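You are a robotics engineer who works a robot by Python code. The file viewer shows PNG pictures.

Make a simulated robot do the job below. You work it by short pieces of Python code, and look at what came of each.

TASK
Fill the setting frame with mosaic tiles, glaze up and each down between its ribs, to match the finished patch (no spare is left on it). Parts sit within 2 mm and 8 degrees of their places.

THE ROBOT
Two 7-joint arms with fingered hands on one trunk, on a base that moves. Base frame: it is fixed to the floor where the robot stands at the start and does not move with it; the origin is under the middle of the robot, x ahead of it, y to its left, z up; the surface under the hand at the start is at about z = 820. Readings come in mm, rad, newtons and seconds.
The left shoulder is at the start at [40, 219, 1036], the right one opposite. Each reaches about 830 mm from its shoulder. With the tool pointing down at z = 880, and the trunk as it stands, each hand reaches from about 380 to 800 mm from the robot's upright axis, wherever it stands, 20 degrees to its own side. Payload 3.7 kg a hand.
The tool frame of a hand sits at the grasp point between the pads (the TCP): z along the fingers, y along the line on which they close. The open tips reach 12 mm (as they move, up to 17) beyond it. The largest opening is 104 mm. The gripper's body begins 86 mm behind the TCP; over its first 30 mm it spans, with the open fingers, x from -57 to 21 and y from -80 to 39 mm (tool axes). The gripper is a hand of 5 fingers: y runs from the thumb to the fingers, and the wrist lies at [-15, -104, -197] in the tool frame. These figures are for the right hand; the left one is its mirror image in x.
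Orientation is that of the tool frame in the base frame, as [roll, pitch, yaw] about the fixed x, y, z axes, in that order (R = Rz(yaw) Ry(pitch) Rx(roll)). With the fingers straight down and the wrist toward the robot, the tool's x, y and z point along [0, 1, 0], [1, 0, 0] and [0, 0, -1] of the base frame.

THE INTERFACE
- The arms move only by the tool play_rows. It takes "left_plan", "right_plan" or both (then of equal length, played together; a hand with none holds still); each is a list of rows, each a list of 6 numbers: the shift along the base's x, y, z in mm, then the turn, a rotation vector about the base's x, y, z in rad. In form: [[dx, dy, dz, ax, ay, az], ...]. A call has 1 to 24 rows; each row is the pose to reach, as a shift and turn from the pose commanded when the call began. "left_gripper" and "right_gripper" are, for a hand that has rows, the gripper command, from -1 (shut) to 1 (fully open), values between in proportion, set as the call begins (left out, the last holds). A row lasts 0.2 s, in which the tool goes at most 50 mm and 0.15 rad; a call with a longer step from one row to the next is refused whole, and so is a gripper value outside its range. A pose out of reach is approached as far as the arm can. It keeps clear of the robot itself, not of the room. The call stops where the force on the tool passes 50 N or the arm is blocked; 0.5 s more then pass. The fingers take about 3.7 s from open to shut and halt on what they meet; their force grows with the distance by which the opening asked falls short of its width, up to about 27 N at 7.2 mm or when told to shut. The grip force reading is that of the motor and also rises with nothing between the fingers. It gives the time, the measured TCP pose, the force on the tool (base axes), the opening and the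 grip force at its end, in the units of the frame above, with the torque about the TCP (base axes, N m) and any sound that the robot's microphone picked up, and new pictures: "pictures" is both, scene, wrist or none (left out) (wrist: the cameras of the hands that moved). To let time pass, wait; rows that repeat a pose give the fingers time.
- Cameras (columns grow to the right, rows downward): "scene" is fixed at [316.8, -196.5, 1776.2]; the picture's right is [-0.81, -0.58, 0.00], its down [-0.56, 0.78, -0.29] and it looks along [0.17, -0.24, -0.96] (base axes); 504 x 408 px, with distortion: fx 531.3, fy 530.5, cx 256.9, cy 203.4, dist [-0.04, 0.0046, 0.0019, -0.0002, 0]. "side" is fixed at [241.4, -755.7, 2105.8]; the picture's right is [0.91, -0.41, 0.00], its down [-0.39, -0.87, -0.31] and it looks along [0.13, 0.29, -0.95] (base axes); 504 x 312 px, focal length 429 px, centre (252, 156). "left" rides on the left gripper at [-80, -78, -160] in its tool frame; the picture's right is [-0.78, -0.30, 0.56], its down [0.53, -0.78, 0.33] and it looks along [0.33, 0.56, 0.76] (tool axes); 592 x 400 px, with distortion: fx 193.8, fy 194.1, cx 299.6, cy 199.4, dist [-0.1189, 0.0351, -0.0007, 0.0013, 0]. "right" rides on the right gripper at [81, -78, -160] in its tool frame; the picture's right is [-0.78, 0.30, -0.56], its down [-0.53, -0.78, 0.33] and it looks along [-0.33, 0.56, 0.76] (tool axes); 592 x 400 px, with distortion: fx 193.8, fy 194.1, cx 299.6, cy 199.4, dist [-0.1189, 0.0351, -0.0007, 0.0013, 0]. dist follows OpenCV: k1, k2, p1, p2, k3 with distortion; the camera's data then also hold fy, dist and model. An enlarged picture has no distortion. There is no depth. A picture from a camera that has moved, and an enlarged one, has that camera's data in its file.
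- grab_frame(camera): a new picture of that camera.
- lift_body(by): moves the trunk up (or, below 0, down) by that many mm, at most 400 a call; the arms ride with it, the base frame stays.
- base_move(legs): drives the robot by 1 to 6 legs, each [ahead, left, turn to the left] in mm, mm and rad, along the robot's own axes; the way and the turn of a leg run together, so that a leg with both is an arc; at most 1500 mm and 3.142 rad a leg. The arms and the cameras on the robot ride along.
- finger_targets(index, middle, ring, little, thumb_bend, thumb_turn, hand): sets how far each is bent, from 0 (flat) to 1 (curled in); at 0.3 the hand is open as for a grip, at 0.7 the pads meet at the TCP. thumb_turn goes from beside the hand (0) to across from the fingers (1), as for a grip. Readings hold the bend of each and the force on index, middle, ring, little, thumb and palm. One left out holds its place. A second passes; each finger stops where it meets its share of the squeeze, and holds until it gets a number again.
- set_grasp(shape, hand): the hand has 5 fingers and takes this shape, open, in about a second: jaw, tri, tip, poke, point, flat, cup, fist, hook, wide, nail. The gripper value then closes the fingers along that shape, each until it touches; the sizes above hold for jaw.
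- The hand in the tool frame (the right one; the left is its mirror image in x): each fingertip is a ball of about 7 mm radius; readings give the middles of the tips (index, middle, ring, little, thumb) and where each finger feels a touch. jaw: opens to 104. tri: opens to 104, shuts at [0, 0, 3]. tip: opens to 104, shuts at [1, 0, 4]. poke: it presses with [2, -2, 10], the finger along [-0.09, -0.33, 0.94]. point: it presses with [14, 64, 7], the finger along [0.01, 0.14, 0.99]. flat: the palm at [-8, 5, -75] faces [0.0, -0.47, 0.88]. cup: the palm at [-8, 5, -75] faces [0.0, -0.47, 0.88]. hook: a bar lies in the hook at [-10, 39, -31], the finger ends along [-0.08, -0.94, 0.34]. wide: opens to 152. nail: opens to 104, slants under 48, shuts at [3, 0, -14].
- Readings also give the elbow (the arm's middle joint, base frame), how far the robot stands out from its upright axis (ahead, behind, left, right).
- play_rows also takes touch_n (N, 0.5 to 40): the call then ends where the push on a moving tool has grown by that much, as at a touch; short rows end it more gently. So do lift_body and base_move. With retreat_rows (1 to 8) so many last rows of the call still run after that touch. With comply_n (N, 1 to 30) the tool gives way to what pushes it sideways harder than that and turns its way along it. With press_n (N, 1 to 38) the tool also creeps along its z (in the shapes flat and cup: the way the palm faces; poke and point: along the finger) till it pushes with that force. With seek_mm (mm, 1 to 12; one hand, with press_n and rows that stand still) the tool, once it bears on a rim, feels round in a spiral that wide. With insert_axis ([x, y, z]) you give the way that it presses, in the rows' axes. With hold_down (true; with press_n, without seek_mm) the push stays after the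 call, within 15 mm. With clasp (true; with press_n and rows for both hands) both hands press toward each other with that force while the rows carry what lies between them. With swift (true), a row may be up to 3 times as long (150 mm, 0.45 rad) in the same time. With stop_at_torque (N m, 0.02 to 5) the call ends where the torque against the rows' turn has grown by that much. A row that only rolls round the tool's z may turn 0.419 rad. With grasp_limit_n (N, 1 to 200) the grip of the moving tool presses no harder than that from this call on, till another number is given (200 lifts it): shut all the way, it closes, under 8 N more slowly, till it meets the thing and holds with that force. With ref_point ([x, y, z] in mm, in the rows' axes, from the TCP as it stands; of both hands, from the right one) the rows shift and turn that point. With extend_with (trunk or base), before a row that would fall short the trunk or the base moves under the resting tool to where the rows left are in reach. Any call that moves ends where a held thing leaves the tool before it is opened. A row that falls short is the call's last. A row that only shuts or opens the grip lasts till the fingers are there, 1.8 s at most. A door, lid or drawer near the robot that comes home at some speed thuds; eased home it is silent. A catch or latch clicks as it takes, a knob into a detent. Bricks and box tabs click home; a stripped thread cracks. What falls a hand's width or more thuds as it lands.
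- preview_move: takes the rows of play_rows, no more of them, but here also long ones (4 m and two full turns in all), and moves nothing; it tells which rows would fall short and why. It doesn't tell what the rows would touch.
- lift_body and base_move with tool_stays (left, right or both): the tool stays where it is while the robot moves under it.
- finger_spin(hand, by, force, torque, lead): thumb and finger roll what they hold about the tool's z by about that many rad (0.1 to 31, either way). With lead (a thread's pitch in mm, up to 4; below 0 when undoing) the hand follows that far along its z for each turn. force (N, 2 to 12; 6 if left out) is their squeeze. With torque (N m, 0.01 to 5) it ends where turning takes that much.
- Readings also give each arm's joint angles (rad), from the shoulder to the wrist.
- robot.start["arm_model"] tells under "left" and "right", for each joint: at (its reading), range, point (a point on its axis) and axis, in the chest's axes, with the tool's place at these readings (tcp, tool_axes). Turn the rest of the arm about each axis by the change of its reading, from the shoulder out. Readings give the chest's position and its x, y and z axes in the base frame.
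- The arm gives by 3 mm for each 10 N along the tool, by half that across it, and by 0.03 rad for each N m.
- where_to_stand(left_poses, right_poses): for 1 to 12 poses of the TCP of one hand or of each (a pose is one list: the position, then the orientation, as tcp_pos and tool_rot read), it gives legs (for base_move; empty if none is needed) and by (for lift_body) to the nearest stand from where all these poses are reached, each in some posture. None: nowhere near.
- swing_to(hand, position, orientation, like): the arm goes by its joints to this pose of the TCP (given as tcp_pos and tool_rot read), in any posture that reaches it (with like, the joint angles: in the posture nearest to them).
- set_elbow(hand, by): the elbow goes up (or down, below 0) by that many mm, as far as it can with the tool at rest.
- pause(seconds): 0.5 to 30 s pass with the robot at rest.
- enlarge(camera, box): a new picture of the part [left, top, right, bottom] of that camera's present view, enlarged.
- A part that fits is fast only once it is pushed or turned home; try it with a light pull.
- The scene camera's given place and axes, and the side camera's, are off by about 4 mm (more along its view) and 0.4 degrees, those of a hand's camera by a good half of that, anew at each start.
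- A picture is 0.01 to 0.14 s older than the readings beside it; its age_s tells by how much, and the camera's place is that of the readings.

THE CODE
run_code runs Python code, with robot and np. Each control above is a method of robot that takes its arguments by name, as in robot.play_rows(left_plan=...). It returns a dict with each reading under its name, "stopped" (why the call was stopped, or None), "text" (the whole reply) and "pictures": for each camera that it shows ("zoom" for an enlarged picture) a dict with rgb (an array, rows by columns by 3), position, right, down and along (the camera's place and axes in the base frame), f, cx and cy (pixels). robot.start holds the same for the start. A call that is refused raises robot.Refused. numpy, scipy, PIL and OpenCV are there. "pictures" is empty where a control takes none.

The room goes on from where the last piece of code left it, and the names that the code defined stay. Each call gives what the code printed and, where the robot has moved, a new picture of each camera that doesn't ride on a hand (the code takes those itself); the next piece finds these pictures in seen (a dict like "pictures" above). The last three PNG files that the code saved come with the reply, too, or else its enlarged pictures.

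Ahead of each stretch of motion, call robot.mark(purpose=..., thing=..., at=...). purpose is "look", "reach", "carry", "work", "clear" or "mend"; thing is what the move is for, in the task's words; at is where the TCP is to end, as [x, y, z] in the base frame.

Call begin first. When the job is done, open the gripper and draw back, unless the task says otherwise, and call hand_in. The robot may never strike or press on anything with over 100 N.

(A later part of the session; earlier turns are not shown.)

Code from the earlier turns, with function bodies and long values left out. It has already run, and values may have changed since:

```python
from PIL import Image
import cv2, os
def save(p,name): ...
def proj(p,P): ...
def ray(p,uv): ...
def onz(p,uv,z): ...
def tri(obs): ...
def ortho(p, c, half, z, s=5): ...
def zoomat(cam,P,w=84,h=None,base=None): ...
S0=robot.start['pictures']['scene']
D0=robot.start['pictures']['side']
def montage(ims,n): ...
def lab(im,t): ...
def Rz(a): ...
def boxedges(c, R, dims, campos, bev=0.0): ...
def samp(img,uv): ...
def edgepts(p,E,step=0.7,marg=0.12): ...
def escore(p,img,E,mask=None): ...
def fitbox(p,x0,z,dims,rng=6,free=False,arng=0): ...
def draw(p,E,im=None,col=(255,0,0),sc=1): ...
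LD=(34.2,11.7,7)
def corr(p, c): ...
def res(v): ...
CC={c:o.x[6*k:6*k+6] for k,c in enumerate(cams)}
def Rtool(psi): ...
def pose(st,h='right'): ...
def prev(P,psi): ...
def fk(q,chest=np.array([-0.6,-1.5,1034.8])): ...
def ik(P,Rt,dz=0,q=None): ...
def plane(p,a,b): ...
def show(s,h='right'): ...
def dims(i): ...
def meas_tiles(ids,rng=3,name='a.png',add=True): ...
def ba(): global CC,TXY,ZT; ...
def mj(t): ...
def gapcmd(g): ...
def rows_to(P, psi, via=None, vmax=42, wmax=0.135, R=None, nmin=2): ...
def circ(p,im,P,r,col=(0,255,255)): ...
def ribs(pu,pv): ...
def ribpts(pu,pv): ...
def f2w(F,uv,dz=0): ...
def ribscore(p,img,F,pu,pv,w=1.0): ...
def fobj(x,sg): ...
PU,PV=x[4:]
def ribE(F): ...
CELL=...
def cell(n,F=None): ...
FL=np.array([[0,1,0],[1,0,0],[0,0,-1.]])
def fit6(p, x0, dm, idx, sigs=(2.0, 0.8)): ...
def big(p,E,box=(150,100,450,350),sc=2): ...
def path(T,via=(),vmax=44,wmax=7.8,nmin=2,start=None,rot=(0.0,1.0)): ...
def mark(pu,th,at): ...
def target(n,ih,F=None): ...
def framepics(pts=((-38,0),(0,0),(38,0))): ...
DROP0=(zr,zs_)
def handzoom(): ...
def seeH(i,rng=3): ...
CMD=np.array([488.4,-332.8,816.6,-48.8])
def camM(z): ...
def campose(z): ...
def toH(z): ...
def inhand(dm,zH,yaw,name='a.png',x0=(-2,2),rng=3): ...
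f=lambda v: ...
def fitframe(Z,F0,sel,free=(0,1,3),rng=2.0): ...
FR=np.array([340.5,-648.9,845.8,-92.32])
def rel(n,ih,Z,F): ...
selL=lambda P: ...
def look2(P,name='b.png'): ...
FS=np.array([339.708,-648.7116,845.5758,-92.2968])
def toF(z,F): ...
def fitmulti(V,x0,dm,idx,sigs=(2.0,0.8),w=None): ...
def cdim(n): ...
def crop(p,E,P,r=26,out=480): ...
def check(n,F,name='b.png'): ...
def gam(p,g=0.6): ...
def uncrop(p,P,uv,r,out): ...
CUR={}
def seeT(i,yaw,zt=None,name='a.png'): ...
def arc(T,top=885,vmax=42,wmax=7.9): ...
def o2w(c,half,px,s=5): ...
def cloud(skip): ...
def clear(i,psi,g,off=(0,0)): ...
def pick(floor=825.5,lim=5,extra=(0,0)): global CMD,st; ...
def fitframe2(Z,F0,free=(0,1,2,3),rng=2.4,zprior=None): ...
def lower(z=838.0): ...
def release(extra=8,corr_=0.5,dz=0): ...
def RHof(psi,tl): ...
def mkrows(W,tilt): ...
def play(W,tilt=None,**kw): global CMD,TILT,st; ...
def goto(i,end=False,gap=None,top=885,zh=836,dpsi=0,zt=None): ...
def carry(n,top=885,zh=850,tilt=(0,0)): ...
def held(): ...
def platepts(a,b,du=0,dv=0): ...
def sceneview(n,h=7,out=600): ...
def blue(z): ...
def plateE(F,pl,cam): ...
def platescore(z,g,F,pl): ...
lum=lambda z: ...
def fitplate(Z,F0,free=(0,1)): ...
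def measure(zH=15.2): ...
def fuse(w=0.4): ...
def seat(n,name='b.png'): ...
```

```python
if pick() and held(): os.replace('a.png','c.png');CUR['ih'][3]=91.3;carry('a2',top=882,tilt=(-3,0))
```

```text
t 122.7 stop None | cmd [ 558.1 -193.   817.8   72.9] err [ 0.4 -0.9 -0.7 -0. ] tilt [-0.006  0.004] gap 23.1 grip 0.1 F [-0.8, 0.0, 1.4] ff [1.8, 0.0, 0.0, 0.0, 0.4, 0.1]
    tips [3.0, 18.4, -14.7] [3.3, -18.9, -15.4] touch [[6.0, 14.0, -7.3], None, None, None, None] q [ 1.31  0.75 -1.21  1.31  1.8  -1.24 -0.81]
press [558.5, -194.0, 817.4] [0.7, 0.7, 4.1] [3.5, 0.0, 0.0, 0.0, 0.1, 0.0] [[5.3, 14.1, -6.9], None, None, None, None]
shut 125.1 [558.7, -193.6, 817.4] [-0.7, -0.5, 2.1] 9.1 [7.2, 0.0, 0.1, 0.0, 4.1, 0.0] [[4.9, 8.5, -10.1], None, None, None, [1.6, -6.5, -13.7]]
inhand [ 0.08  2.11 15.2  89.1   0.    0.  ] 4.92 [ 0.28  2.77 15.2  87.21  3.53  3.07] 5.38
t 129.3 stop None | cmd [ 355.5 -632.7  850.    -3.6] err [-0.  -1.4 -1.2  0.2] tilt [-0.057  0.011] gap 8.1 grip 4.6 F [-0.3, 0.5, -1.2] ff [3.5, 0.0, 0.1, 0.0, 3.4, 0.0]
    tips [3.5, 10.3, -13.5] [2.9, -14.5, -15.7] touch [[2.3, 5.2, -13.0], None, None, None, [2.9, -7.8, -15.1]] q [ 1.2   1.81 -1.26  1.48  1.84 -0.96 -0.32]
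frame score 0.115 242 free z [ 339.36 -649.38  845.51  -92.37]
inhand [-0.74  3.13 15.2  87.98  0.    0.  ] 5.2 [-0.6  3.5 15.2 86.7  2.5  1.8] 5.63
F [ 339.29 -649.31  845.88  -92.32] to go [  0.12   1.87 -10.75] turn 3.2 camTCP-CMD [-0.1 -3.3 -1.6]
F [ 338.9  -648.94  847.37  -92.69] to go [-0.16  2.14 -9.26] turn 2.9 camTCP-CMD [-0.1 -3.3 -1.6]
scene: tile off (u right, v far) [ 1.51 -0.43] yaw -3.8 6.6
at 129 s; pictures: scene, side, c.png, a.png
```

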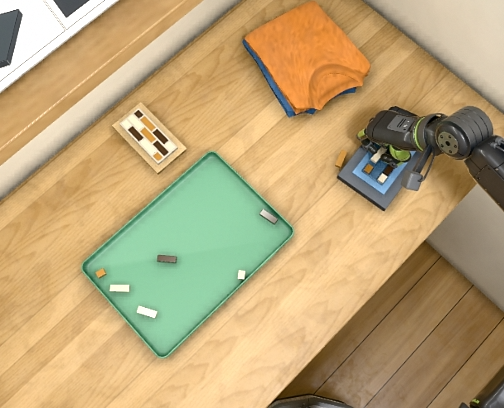

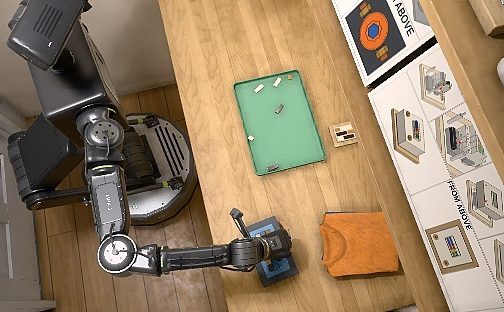

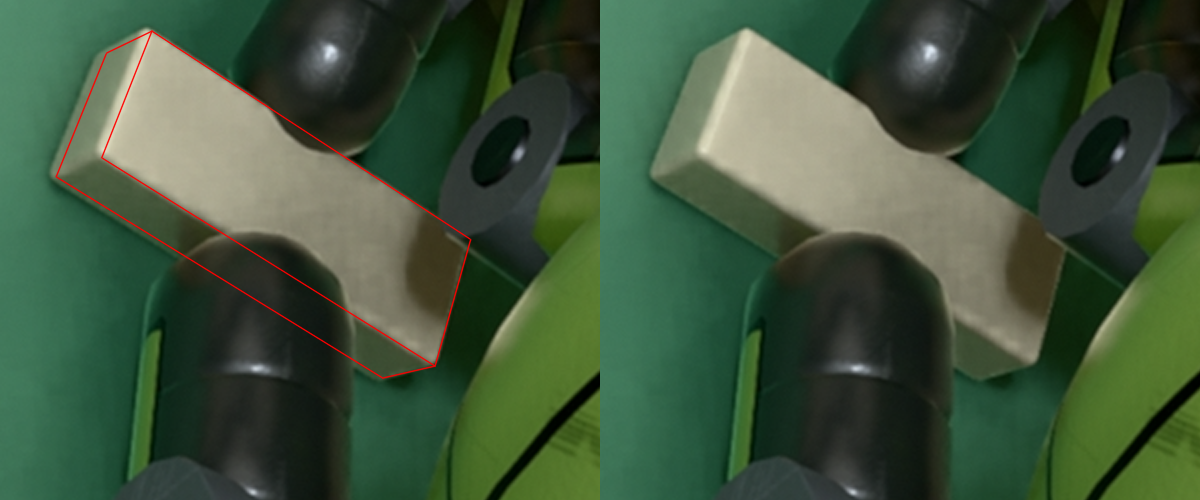

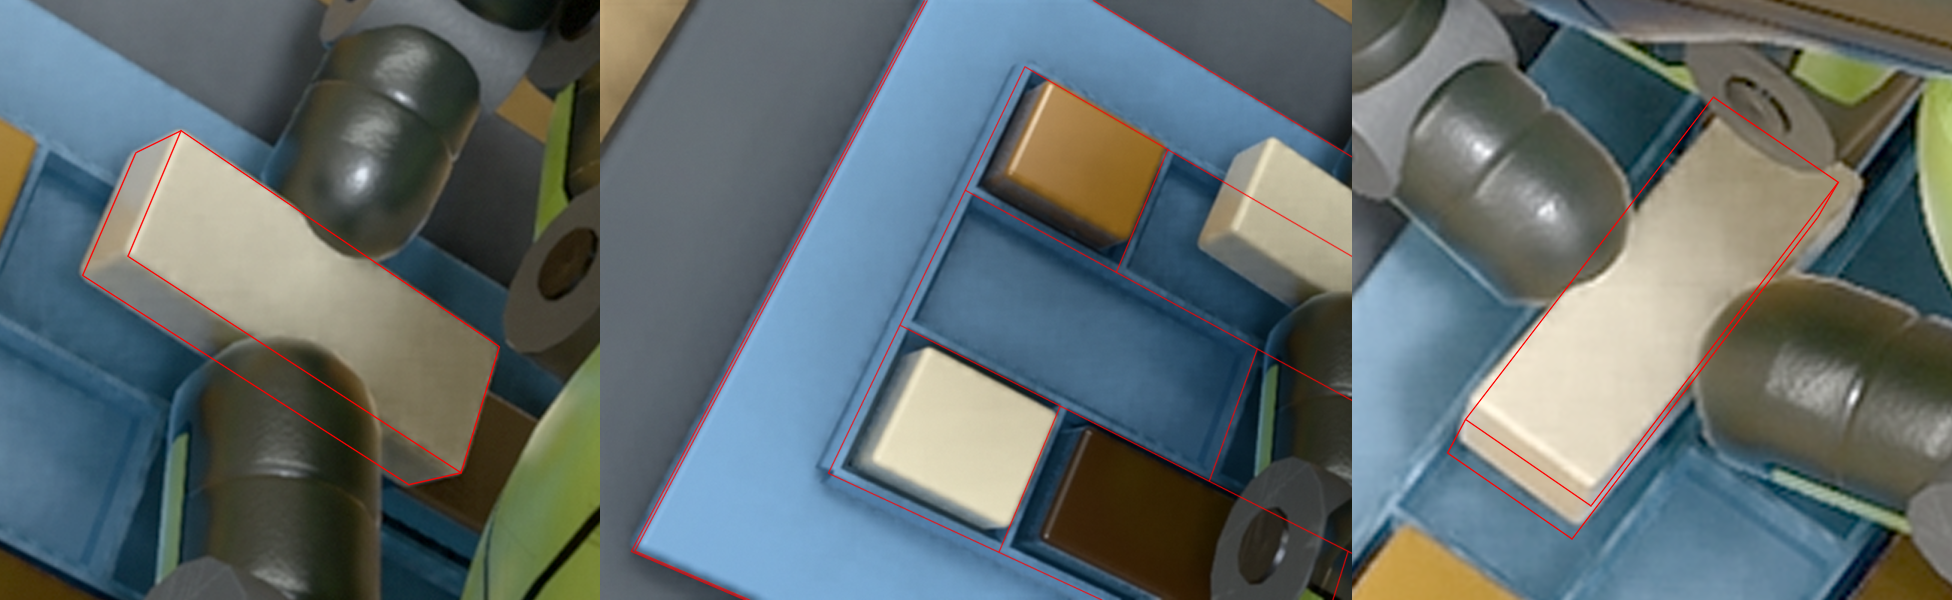

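```python
fuse();CUR['d'][3]=3.6;CUR['d'][0]-=0.1;lower(839.5)
if fuse() and np.abs(CUR['d'][:2]).max()<0.85 and abs(CUR['d'][3])<1.6: release(7,corr_=0.3,dz=0.6)
```

```text
fused [  0.21   1.78 -10.23   3.11] True
t 130.7 stop None | cmd [ 355.7 -630.9  839.5   -0. ] err [ 0.9 -1.2 -1.4 -0.1] tilt [-0.057  0.005] gap 6.8 grip 5.2 F [0.2, 0.3, 0.3] ff [5.4, 0.0, 0.0, 0.1, 4.8, 0.0]
    tips [4.3, 9.4, -14.0] [2.9, -14.5, -15.7] touch [[3.1, 5.0, -10.8], None, None, None, [3.5, -7.3, -14.4]] q [ 1.2   1.8  -1.29  1.46  1.88 -0.95 -0.4 ]
frame score 0.111 146 free z [ 339.54 -648.22  846.11  -92.3 ]
inhand [-1.25  3.49 15.2  89.05  0.    0.  ] 5.4 [-1.1  3.5 15.2 88.8  0.5  2.4] 5.45
F [ 339.43 -648.12  846.63  -92.25] to go [ 0.07 -1.35 -0.28] turn -1.1 camTCP-CMD [ 0.6 -1.  -0.9]
F [ 338.87 -647.7   848.11  -92.62] to go [-0.36 -1.04  1.21] turn -1.5 camTCP-CMD [ 0.6 -1.  -0.9]
scene: tile off (u right, v far) [-0.18 -0.32] yaw 1.0 6.9
fused [ 0.08 -0.82  0.24 -1.24] True
t 131.9 stop None | cmd [ 355.7 -631.1  840.1   -0. ] err [-0.4 -2.1  0.6 -0.1] tilt [-0.057  0.005] gap 19.1 grip 0.1 F [2.1, -0.1, 1.5] ff [0.0, 0.1, 0.0, 0.0, 1.8, 0.0]
    tips [4.3, 15.2, -12.9] [2.8, -20.2, -14.9] touch [None, None, None, None, [2.7, -27.1, -9.7]] q [ 1.2   1.8  -1.29  1.46  1.88 -0.95 -0.4 ]
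at 132 s; pictures: scene, side, a.png, b.png
```

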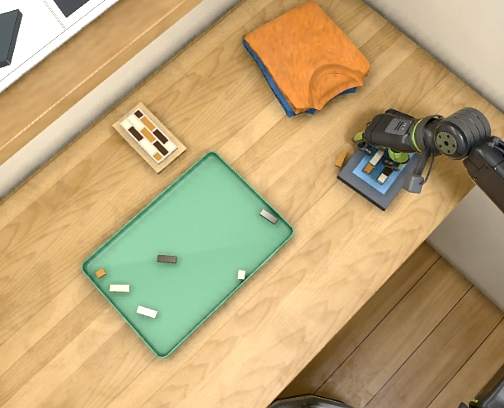

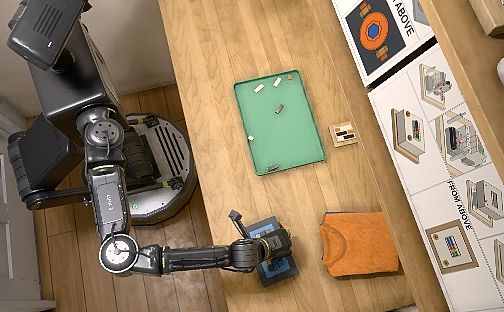

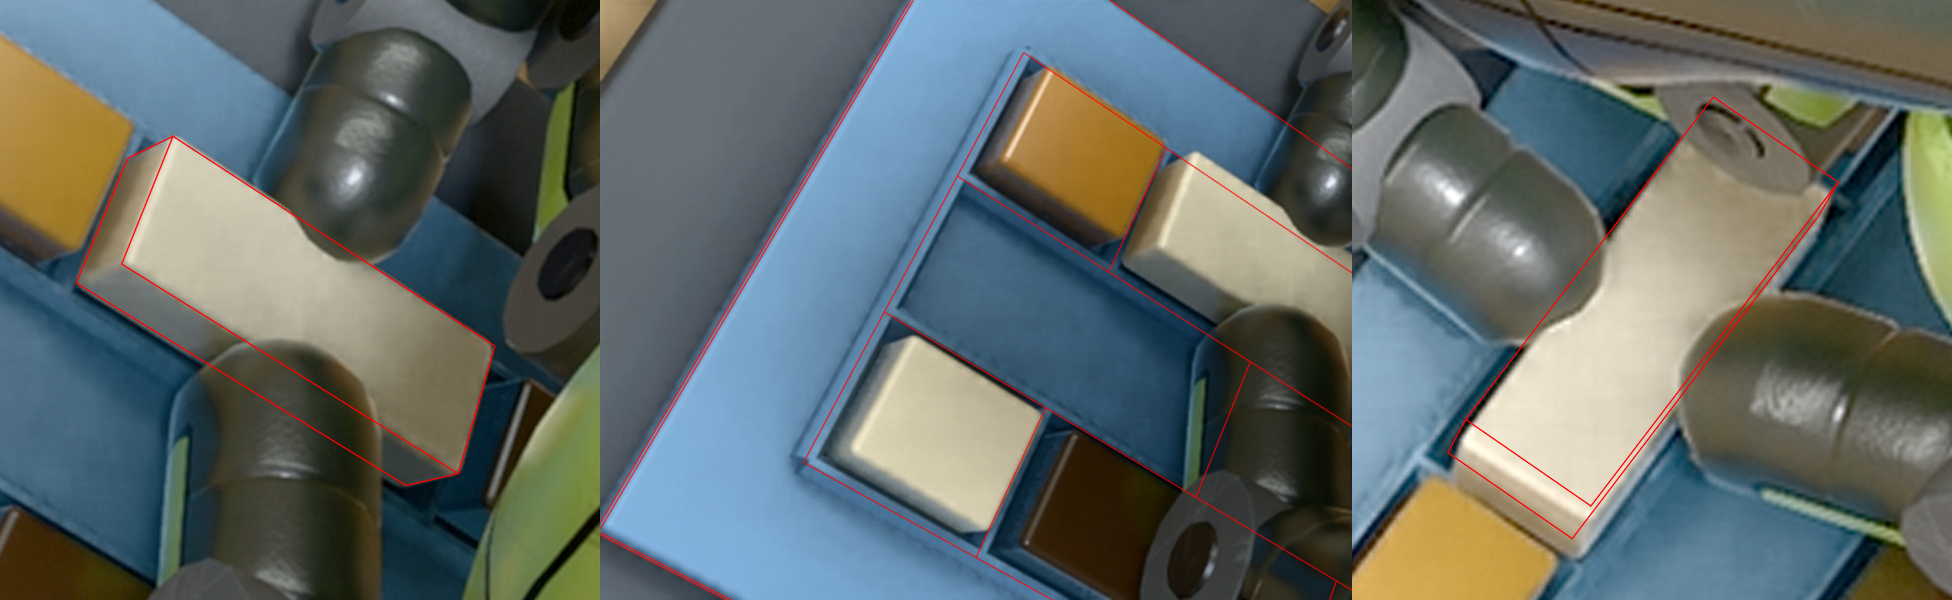

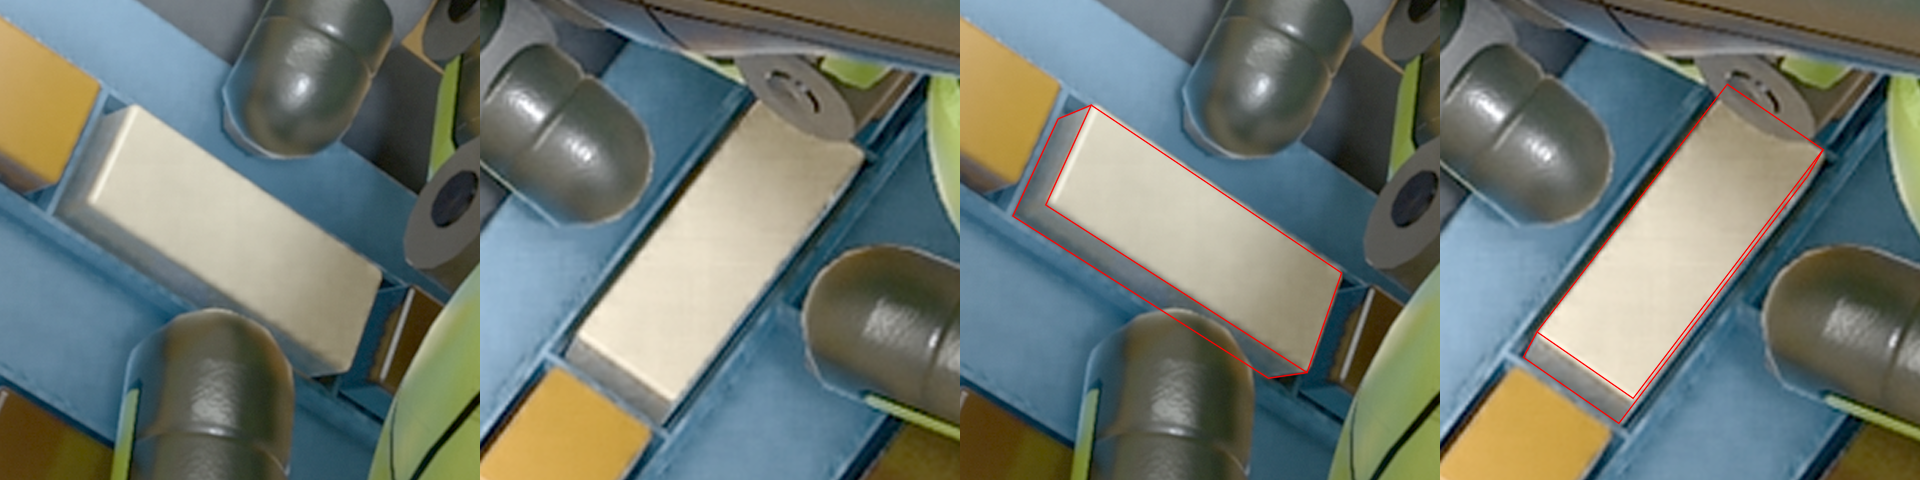

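```python
Pd=np.array([410,-598.4,829.5])
Vd=[DROP0[0],corr(zoomat('scene',Pd,base=S0),CC['scene']),corr(zoomat('side',Pd,base=D0),CC['side']),corr(zoomat('right',Pd,w=98),CC['right'])]
for v in Vd: print(fitbox(v,[410,-598,102],829.5,LD,rng=4))
x,s,E=fitmulti(Vd,[411,-597.5,829.5,102,0,0],LD,(0,1,2,3),sigs=(3,1.5,.8));print(x)
Image.fromarray(montage([crop(p,[],x[:3],r=28,out=600) for p in Vd],2)).save('a.png')
g=robot.enlarge(camera='scene',box=[230,60,430,222])['pictures']['zoom']
Image.fromarray(ortho(corr(g,CC['scene']),[440,-590],130,829,3)).save('b.png')
XD=x
```

```text
(array([ 412.1884, -597.9761,  101.9246]), np.float64(3.5485662813927177))
(array([ 412.195 , -600.3367,  102.4606]), np.float64(6.464110345041005))
(array([ 411.6456, -598.6872,  101.6242]), np.float64(5.837552778158223))
(array([ 411.7186, -596.7925,  101.9352]), np.float64(3.641778172497919))
[ 411.5642 -597.6602  830.0442  101.9444    0.        0.    ]
at 132 s; pictures: a.png, b.png
```

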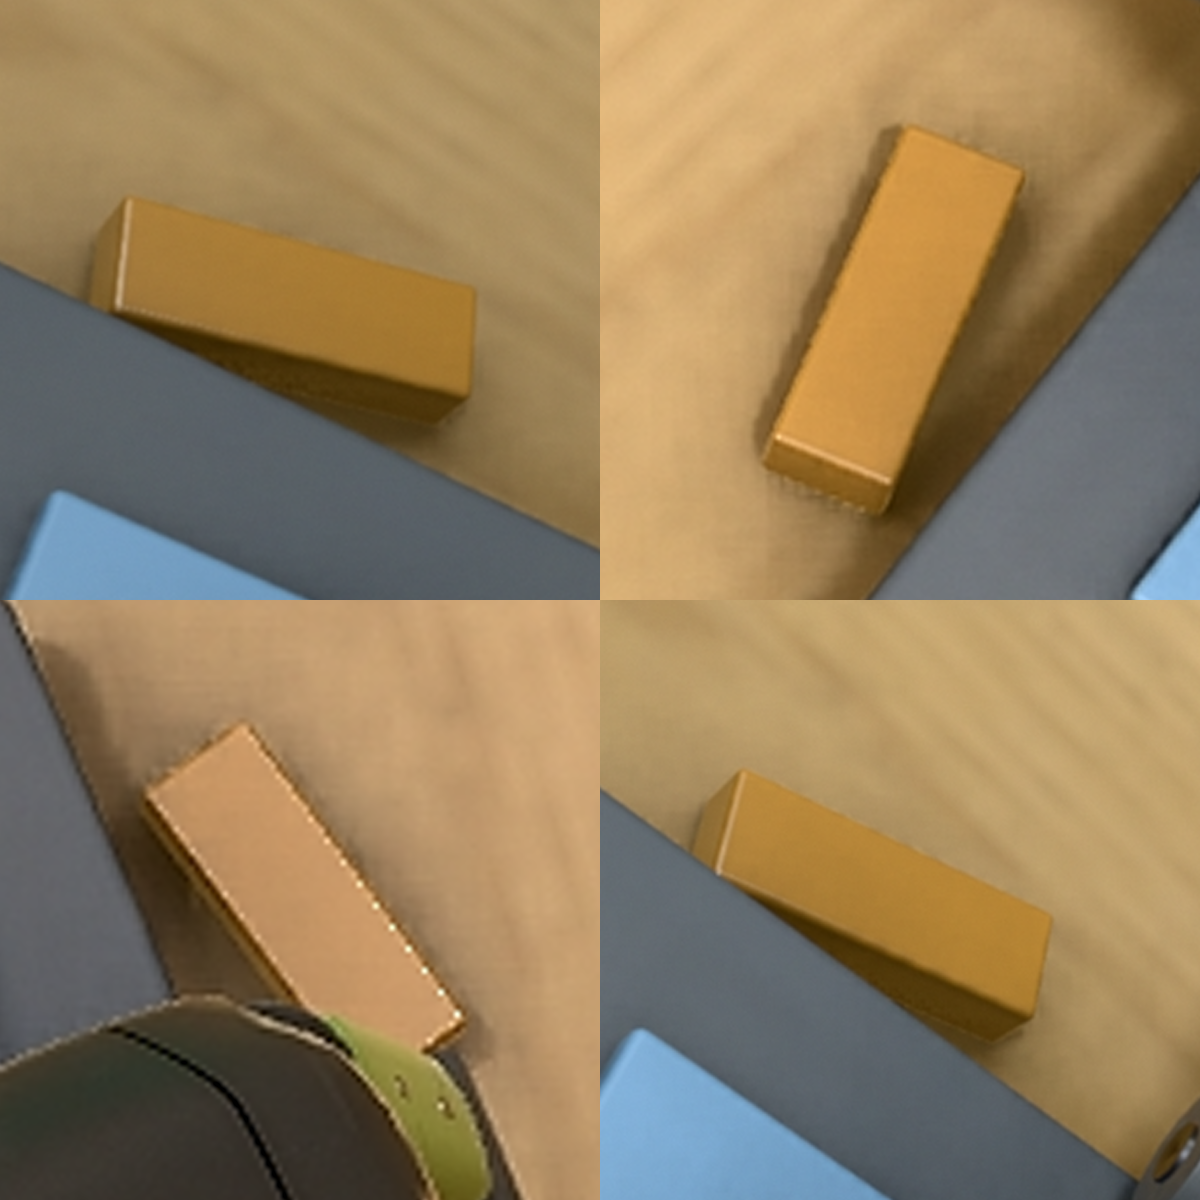

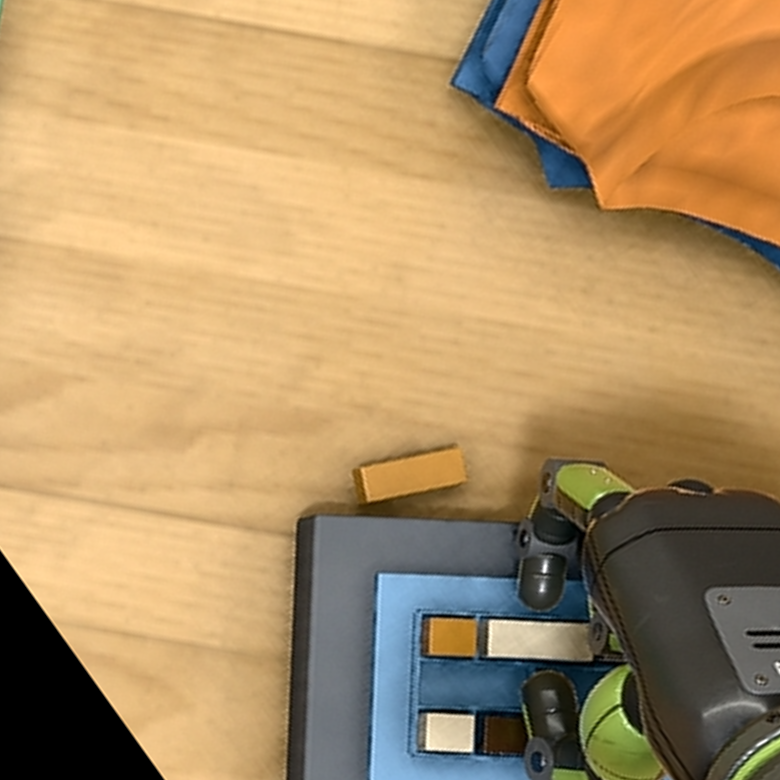

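```python
POKE=np.array([0.3,2.5,0])
t=np.array([411.9,-598.2,0])-Rz(np.radians(-70))@POKE
mark('mend','fallen long orange mosaic tile',[t[0],t[1],840])
play(arc([t[0],t[1],856,-70],top=875),tilt=(0,0))
st=robot.set_grasp(shape='poke',hand='right');show(st)
z0=robot.enlarge(camera='right',box=[235,195,334,262])['pictures']['zoom'];z=toH(z0)
zt=830-(CMD[2]-1);x,s=fitbox(z,[POKE[0],POKE[1],-8],zt,LD,rng=4);print(x,s)
im=draw(gam(z),boxedges(np.array([x[0],x[1],zt]),Rz(np.radians(x[2])),LD,z['position']));circ(z,im,FL@np.array(st['right_fingertips'][0]),7)
Image.fromarray(np.hstack([im[:399],zoomat('scene',[411,-598,845],base=S0)['rgb'][:399]])).save('a.png')
```

```text
t 135.2 stop None | cmd [ 409.4 -598.8  856.   -70. ] err [ 0.4 -1.3 -2.5 -0.1] tilt [0.006 0.003] gap 18.9 grip 0.1 F [0.6, -0.3, -0.2] ff [0.0, 0.0, 0.0, 0.1, 0.1, 0.1]
    tips [3.6, 16.6, -13.0] [2.9, -16.8, -15.7] touch None q [ 1.07  1.55 -1.01  1.72  0.93 -1.51  1.4 ]
t 136.8 stop None | pos [ 409.7 -600.   853.4] psi -70.1 z [0.006 0.003] gap 0.0 grip 0.1 F [-0.3, -0.4, 1.0] ff [0.0, 0.0, 0.1, 0.1, 0.0, 0.1]
   tips [[1.7, 4.0, 4.3], [-9.3, -3.0, -41.7], [-24.7, -6.9, -51.0], [-39.6, -9.3, -56.9], [9.9, 1.0, -38.7]] q [1.073, 1.548, -1.014, 1.721, 0.934, -1.508, 1.395] chest [1.0, -1.8, 1038.1]
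[ 2.0577  2.4283 -9.2609] 3.480138882896624
at 137 s; pictures: scene, side, a.png
```

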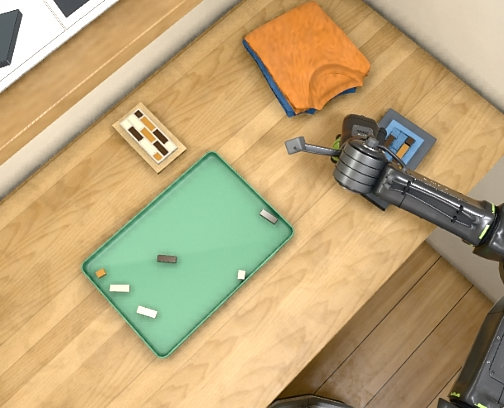

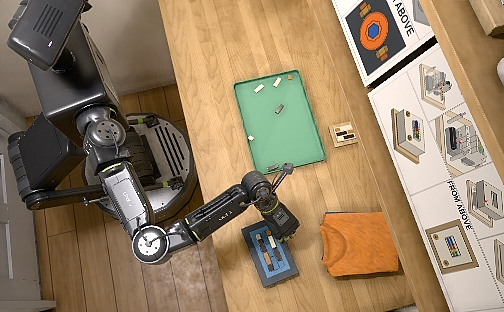

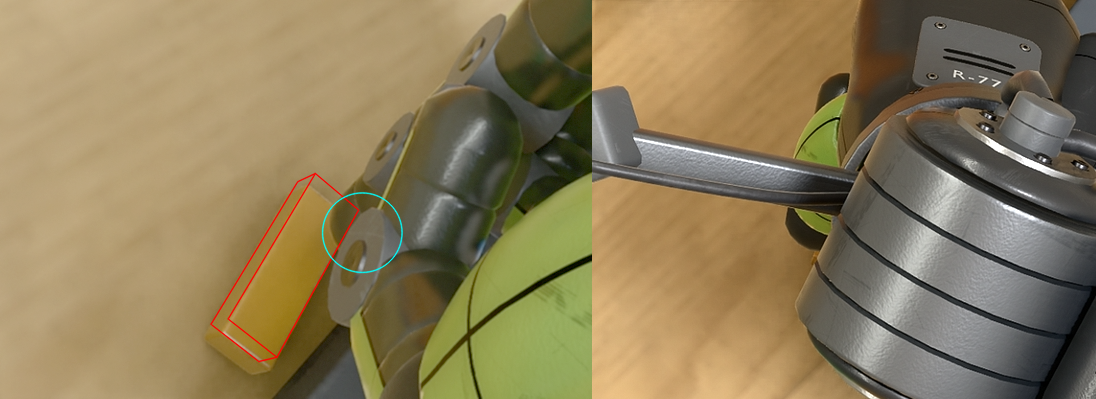

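```python
d=Rz(np.radians(CMD[3]))@np.array([0.3-4.5,2.4-2.6,0])
play(path([CMD[0]+d[0],CMD[1]+d[1],843.5,CMD[3]],nmin=5))
p0=pose(st)[0]
st=robot.play_rows(right_plan=[[0]*6]*4,press_n=2);show(st);print(st.get('right_touch'))
save(gam(robot.enlarge(camera='right',box=[235,195,334,262])['pictures']['zoom']),'a.png')
```

```text
t 138.4 stop None | cmd [ 407.8 -594.9  843.5  -70. ] err [-0.2 -0.8 -0.9 -0.1] tilt [0.004 0.002] gap 0.0 grip 0.1 F [0.0, -0.3, -0.1] ff [0.0, 0.0, 0.0, 0.1, 0.1, 0.1]
    tips [3.5, 1.9, 3.4] [6.2, -2.9, -40.7] touch None q [ 1.05  1.55 -1.03  1.74  0.93 -1.48  1.43]
t 139.5 stop None | pos [ 408.4 -594.7  838.5] psi -70.1 z [0.006 0.003] gap 0.0 grip 0.0 F [-0.2, 0.3, 0.7] ff [0.7, 0.0, 0.1, 0.0, 0.0, 0.0]
   tips [[3.5, 1.9, 3.4], [-9.0, -3.7, -46.8], [-24.7, -7.1, -55.2], [-36.9, -7.8, -61.8], [6.2, -2.9, -40.7]] q [1.042, 1.553, -1.035, 1.747, 0.923, -1.478, 1.443] chest [1.0, -1.8, 1038.1]
[[5.0, 3.8, 11.4], None, None, None, None]
at 139 s; pictures: scene, side, a.png
```

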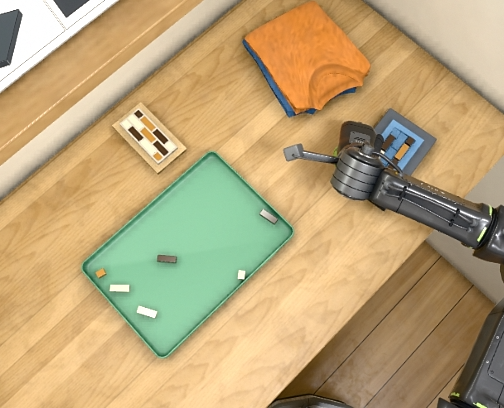

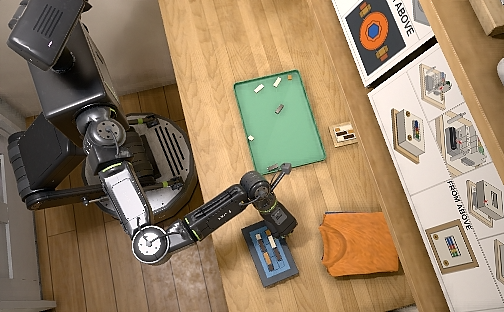

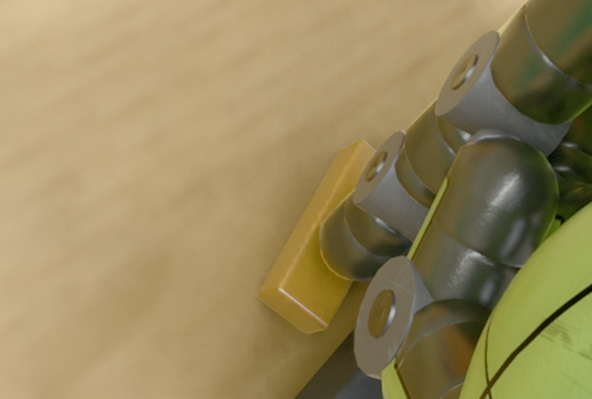

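```python
def pz(): return robot.enlarge(camera='right',box=[235,195,334,262])['pictures']['zoom']
za=pz()
st=robot.play_rows(right_plan=[[0,0,0,0,0,0],[0.3,0.7,0,0,0,0],[1,2.5,0,0,0,0],[2,5,0,0,0,0]],press_n=2);show(st);print(st.get('right_touch'))
zb=pz();Image.fromarray(np.hstack([gam(za)['rgb'],gam(zb)['rgb']])).save('a.png')
```

```text
t 140.8 stop None | pos [ 409.9 -589.5  839.2] psi -70.1 z [0.006 0.003] gap 0.0 grip 0.1 F [0.4, -1.0, 2.3] ff [1.6, 0.0, 0.1, 0.1, 0.1, 0.1]
   tips [[2.2, 1.5, 3.8], [-9.0, -3.7, -46.8], [-24.7, -7.1, -55.2], [-36.9, -7.8, -61.8], [6.2, -2.9, -40.7]] q [1.042, 1.546, -1.033, 1.756, 0.92, -1.491, 1.454] chest [0.8, -1.6, 1038.1]
[[5.1, 4.5, 11.5], None, None, None, None]
at 141 s; pictures: scene, side, a.png
```

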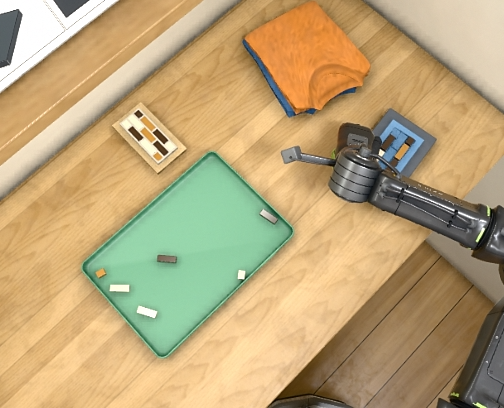

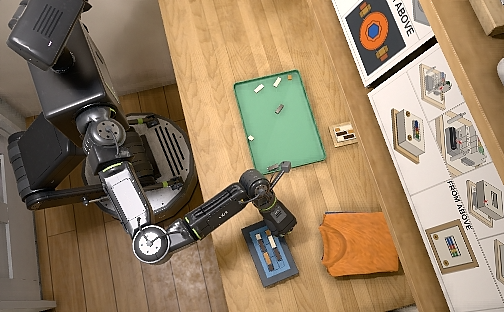

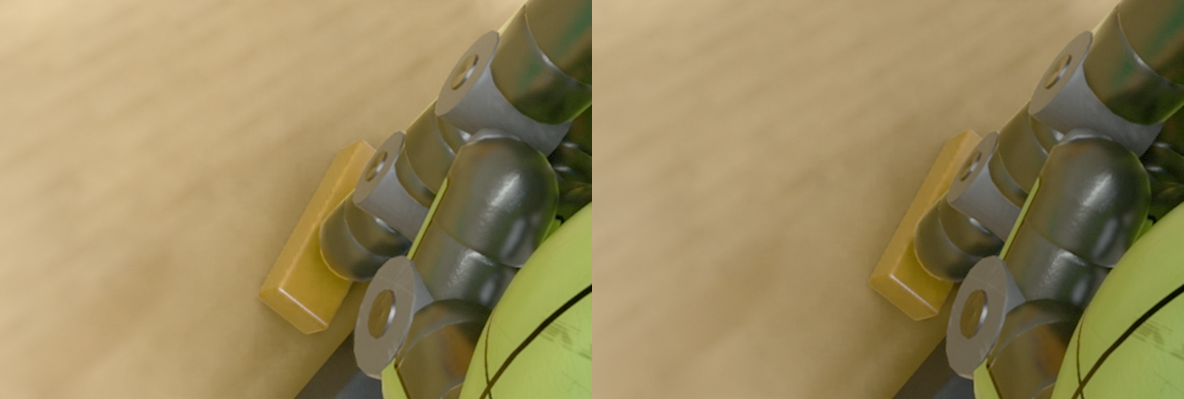

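```python
p,R=pose(st);pc=campose(zb)[0];print(p,pc)
CMD=np.r_[(p+pc)/2+[0,0.8,0.7],-70]
BALL=np.array([2.0,2.6,-3.6])
def pokeT(P,psi,tl,h): return np.r_[np.array(P)+[0,0,6.7+h]-RHof(psi,tl)@BALL+[0,0.8,1.0],psi]
T=pokeT([411.6,-597.8,828],-70,(32,0),3.0);print(T)
W=path(T,via=[CMD[:3]+[0,0,10],T[:3]+[0,0,8]],nmin=9)
tx=robot.preview_move(right_plan=mkrows(W,np.array([32.,0])))['text'];print(tx)
if 'every row' in tx:
    play(W,tilt=(32,0))
    play([CMD+[0,0,-k*0.7,0] for k in range(1,10)],touch_n=1.2)
    za=pz();save(gam(za),'a.png')
```

```text
[ 409.9 -589.5  839.2] [ 408.4783 -589.7979  838.794 ]
[ 407.9242 -594.5028  840.6931  -70.    ]
every row is in reach
right fingertips at the last pose, as now bent (base frame): [[411.0, -596.0, 838.0], [390.0, -571.0, 877.0], [373.0, -570.0, 883.0], [360.0, -570.0, 888.0], [405.0, -570.0, 873.0]]
t 143.0 stop None | cmd [ 407.9 -594.5  840.7  -70. ] err [ 0.8  1.3 -2.6  0.1] tilt [ 0.183 -0.495] gap 0.0 grip 0.1 F [0.2, 0.5, 0.9] ff [0.0, 0.0, 0.1, 0.0, 0.1, 0.0]
    tips [2.2, 1.5, 3.8] [6.2, -2.9, -40.7] touch None q [ 0.88  1.54 -1.16  2.02  0.25 -1.61  1.85]
t 145.0 stop stopped in row 8 (right hand): the force on the tool changed by as much as was asked; the commanded pose now lies on the row's line, as far along as the tool got | cmd [ 407.9 -594.5  834.4  -70. ] err [1.  0.5 1.1 0.3] tilt [ 0.184 -0.492] gap 0.0 grip 0.0 F [0.0, -0.2, 0.8] ff [1.6, 0.0, 0.0, 0.0, 0.1, 0.0]
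    tips [2.0, 2.5, 4.6] [6.2, -2.9, -40.7] touch [[1.7, -1.3, 9.1], None, None, None, None] q [ 0.87  1.53 -1.16  2.02  0.24 -1.61  1.86]
at 145 s; pictures: scene, side, a.png
```

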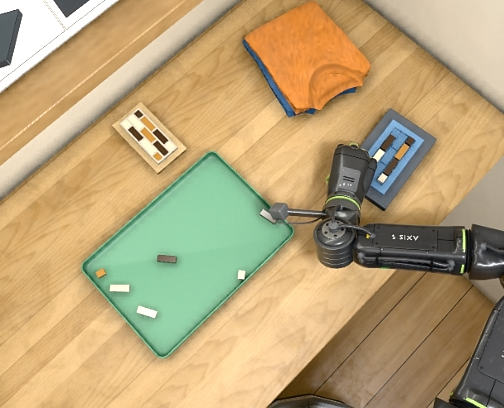

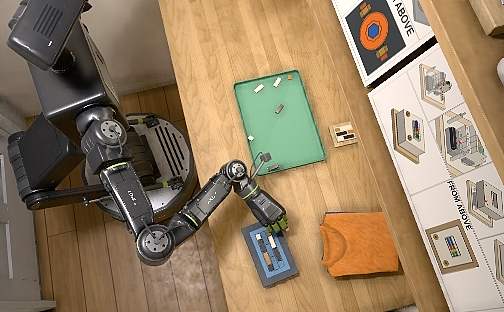

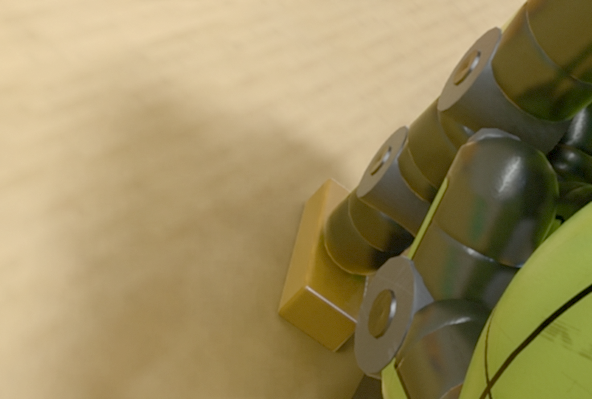

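```python
st=robot.play_rows(right_plan=[[0,0,0,0,0,0],[0.5,0.6,0,0,0,0],[1.8,2.2,0,0,0,0],[3.5,4.5,0,0,0,0]],press_n=2);show(st);print(st.get('right_touch'))
zb=pz();Image.fromarray(np.hstack([gam(za)['rgb'],gam(zb)['rgb']])).save('a.png')
```

```text
t 146.3 stop None | pos [ 412.2 -590.1  834.6] psi -69.7 z [ 0.184 -0.492] gap 0.0 grip 0.1 F [-0.6, 0.6, 2.5] ff [2.5, 0.1, 0.0, 0.0, 0.0, 0.0]
   tips [[1.8, 0.8, 2.6], [-9.0, -3.7, -46.8], [-24.7, -7.1, -55.2], [-36.9, -7.8, -61.8], [6.2, -2.9, -40.7]] q [0.878, 1.517, -1.161, 2.016, 0.241, -1.625, 1.852] chest [-0.2, -0.8, 1038.2]
[[3.4, -0.4, 9.0], None, None, None, None]
at 146 s; pictures: scene, side, a.png
```

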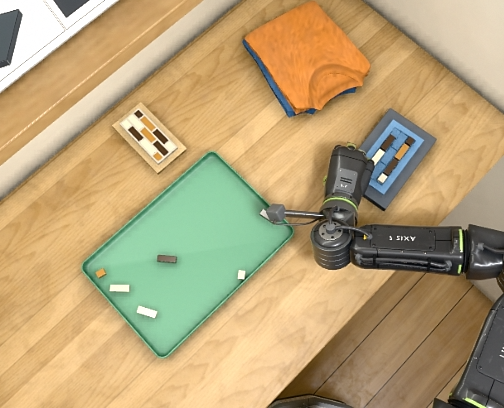

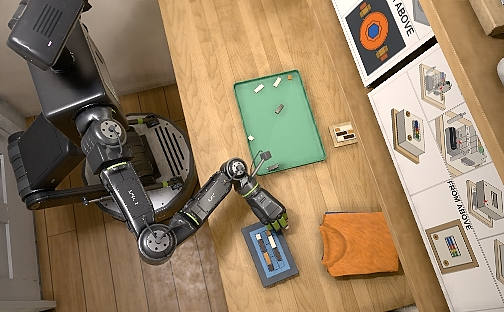

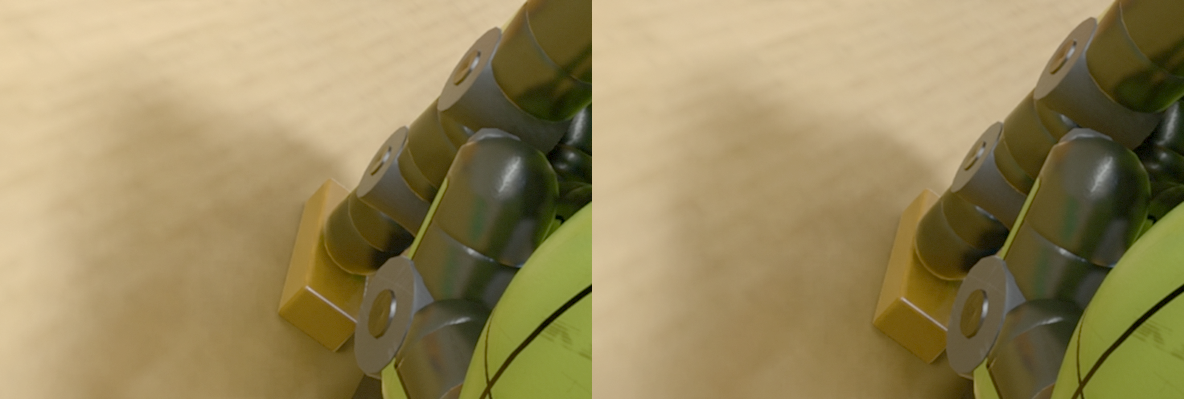

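```python
rows=[[34*u,24*u,0,0,0,0] for u in [0.5*mj(k/11)+0.5*k/11 for k in range(1,12)]]
st=robot.play_rows(right_plan=rows,press_n=2);show(st);print(st.get('right_touch'))
zc=pz();Image.fromarray(np.hstack([gam(zb)['rgb'],gam(zc)['rgb']])).save('a.png')
z=corr(zc,CC['right']);p=pose(st)[0];x,s=fitbox(z,[p[0]+3,p[1]-2,102],828.3,LD,rng=5,arng=18);print(x,s)
Image.fromarray(big(gam(z),boxedges(np.array([x[0],x[1],828.3]),Rz(np.radians(x[2])),LD,z['position']),(200,120,500,399))).save('b.png')
```

```text
t 148.9 stop None | pos [ 446.3 -566.4  831.7] psi -69.7 z [ 0.183 -0.49 ] gap 0.0 grip 0.1 F [0.2, 0.3, 0.1] ff [0.0, 0.0, 0.0, 0.0, 0.1, 0.0]
   tips [[1.9, -0.1, 2.9], [-9.0, -3.7, -46.8], [-24.7, -7.1, -55.2], [-36.9, -7.8, -61.8], [6.2, -2.9, -40.7]] q [0.908, 1.372, -1.136, 1.943, 0.206, -1.7, 1.796] chest [1.0, -1.7, 1037.9]
None
[ 449.6045 -575.1624   84.4542] 2.591960289064889
at 149 s; pictures: scene, side, a.png, b.png
```

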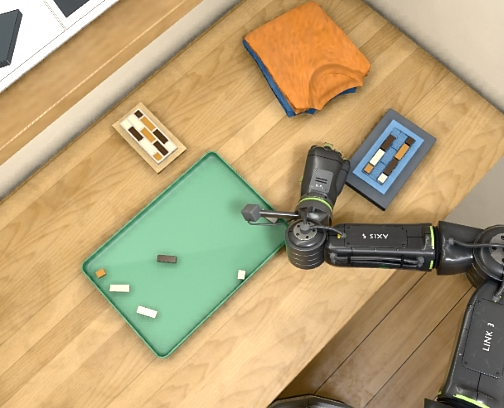

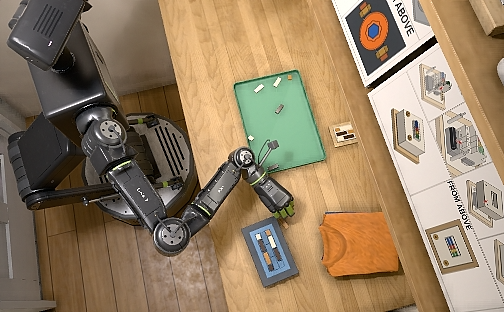

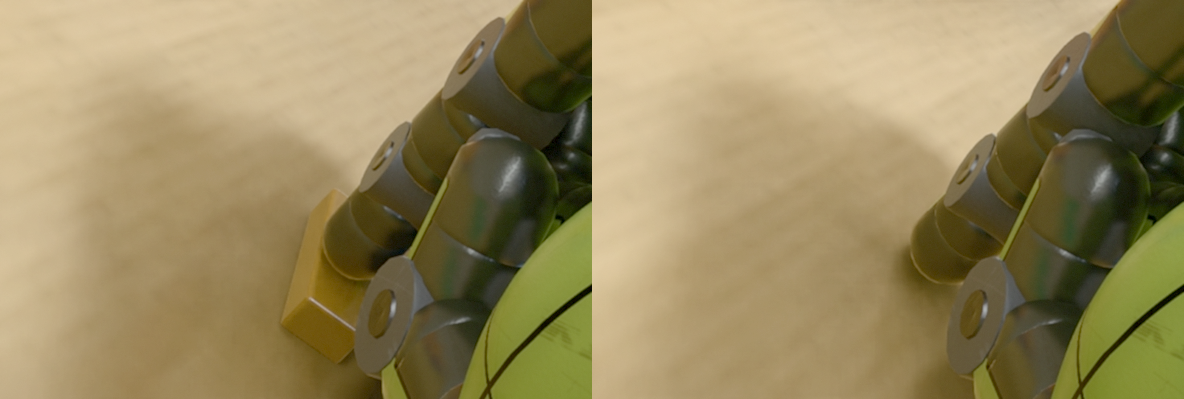

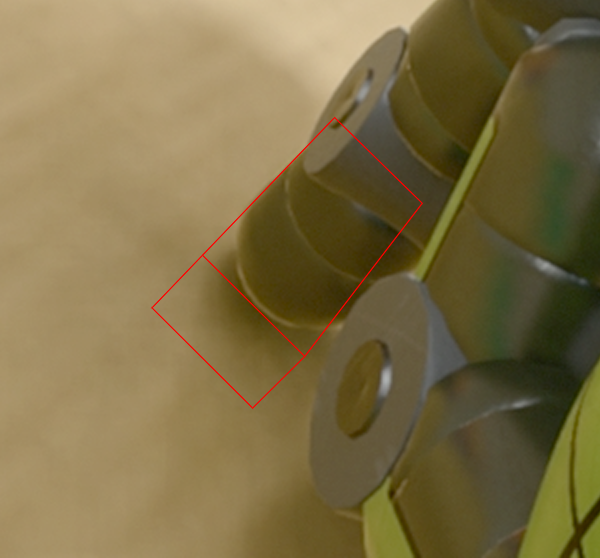

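```python
a=zoomat('side',[430,-580,828],base=D0);b=zoomat('scene',[430,-580,828],base=S0)
Image.fromarray(np.hstack([cv2.resize(a['rgb'],None,fx=2,fy=2)[:620],cv2.resize(b['rgb'],None,fx=1.6,fy=1.6)[:620]])).save('a.png')
```

```text
at 149 s; pictures: a.png
```

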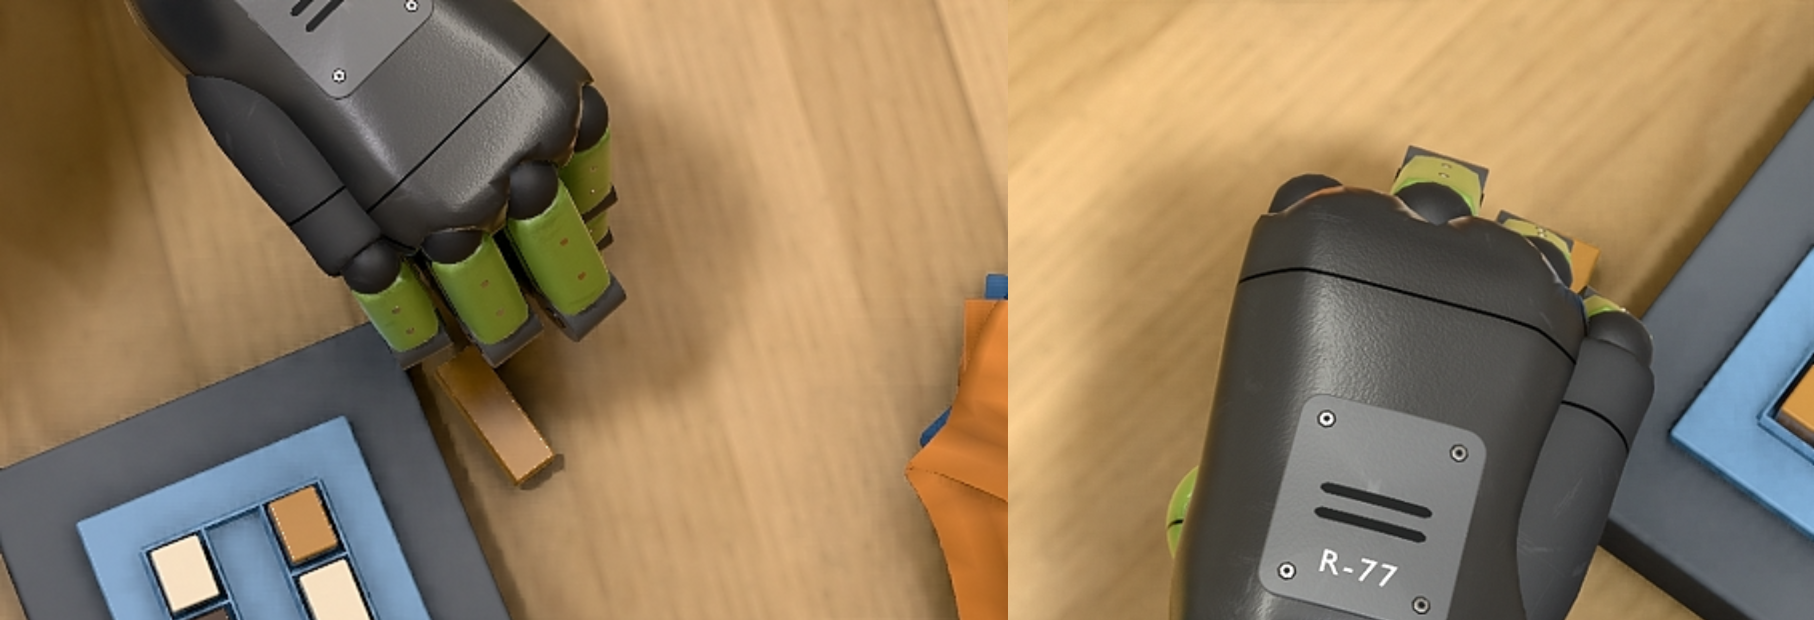

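```python
za_=corr(a,CC['side']);x,s=fitbox(za_,[414,-590,102],828.3,LD,rng=8,arng=6);print(x,s)
im=ortho(za_,[410,-585],50,828.3,8);im2=ortho(za_,[410,-585],50,841,8)
Image.fromarray(np.hstack([im,im2])).save('a.png')
Image.fromarray(np.hstack([crop(gam(v),[],np.array([412,-592,828.3]),r=32,out=800) for v in (Vd[2],za_)])).save('b.png')
```

```text
[ 414.202  -592.9433  100.6105] 5.788161993833364
at 149 s; pictures: a.png, b.png
```

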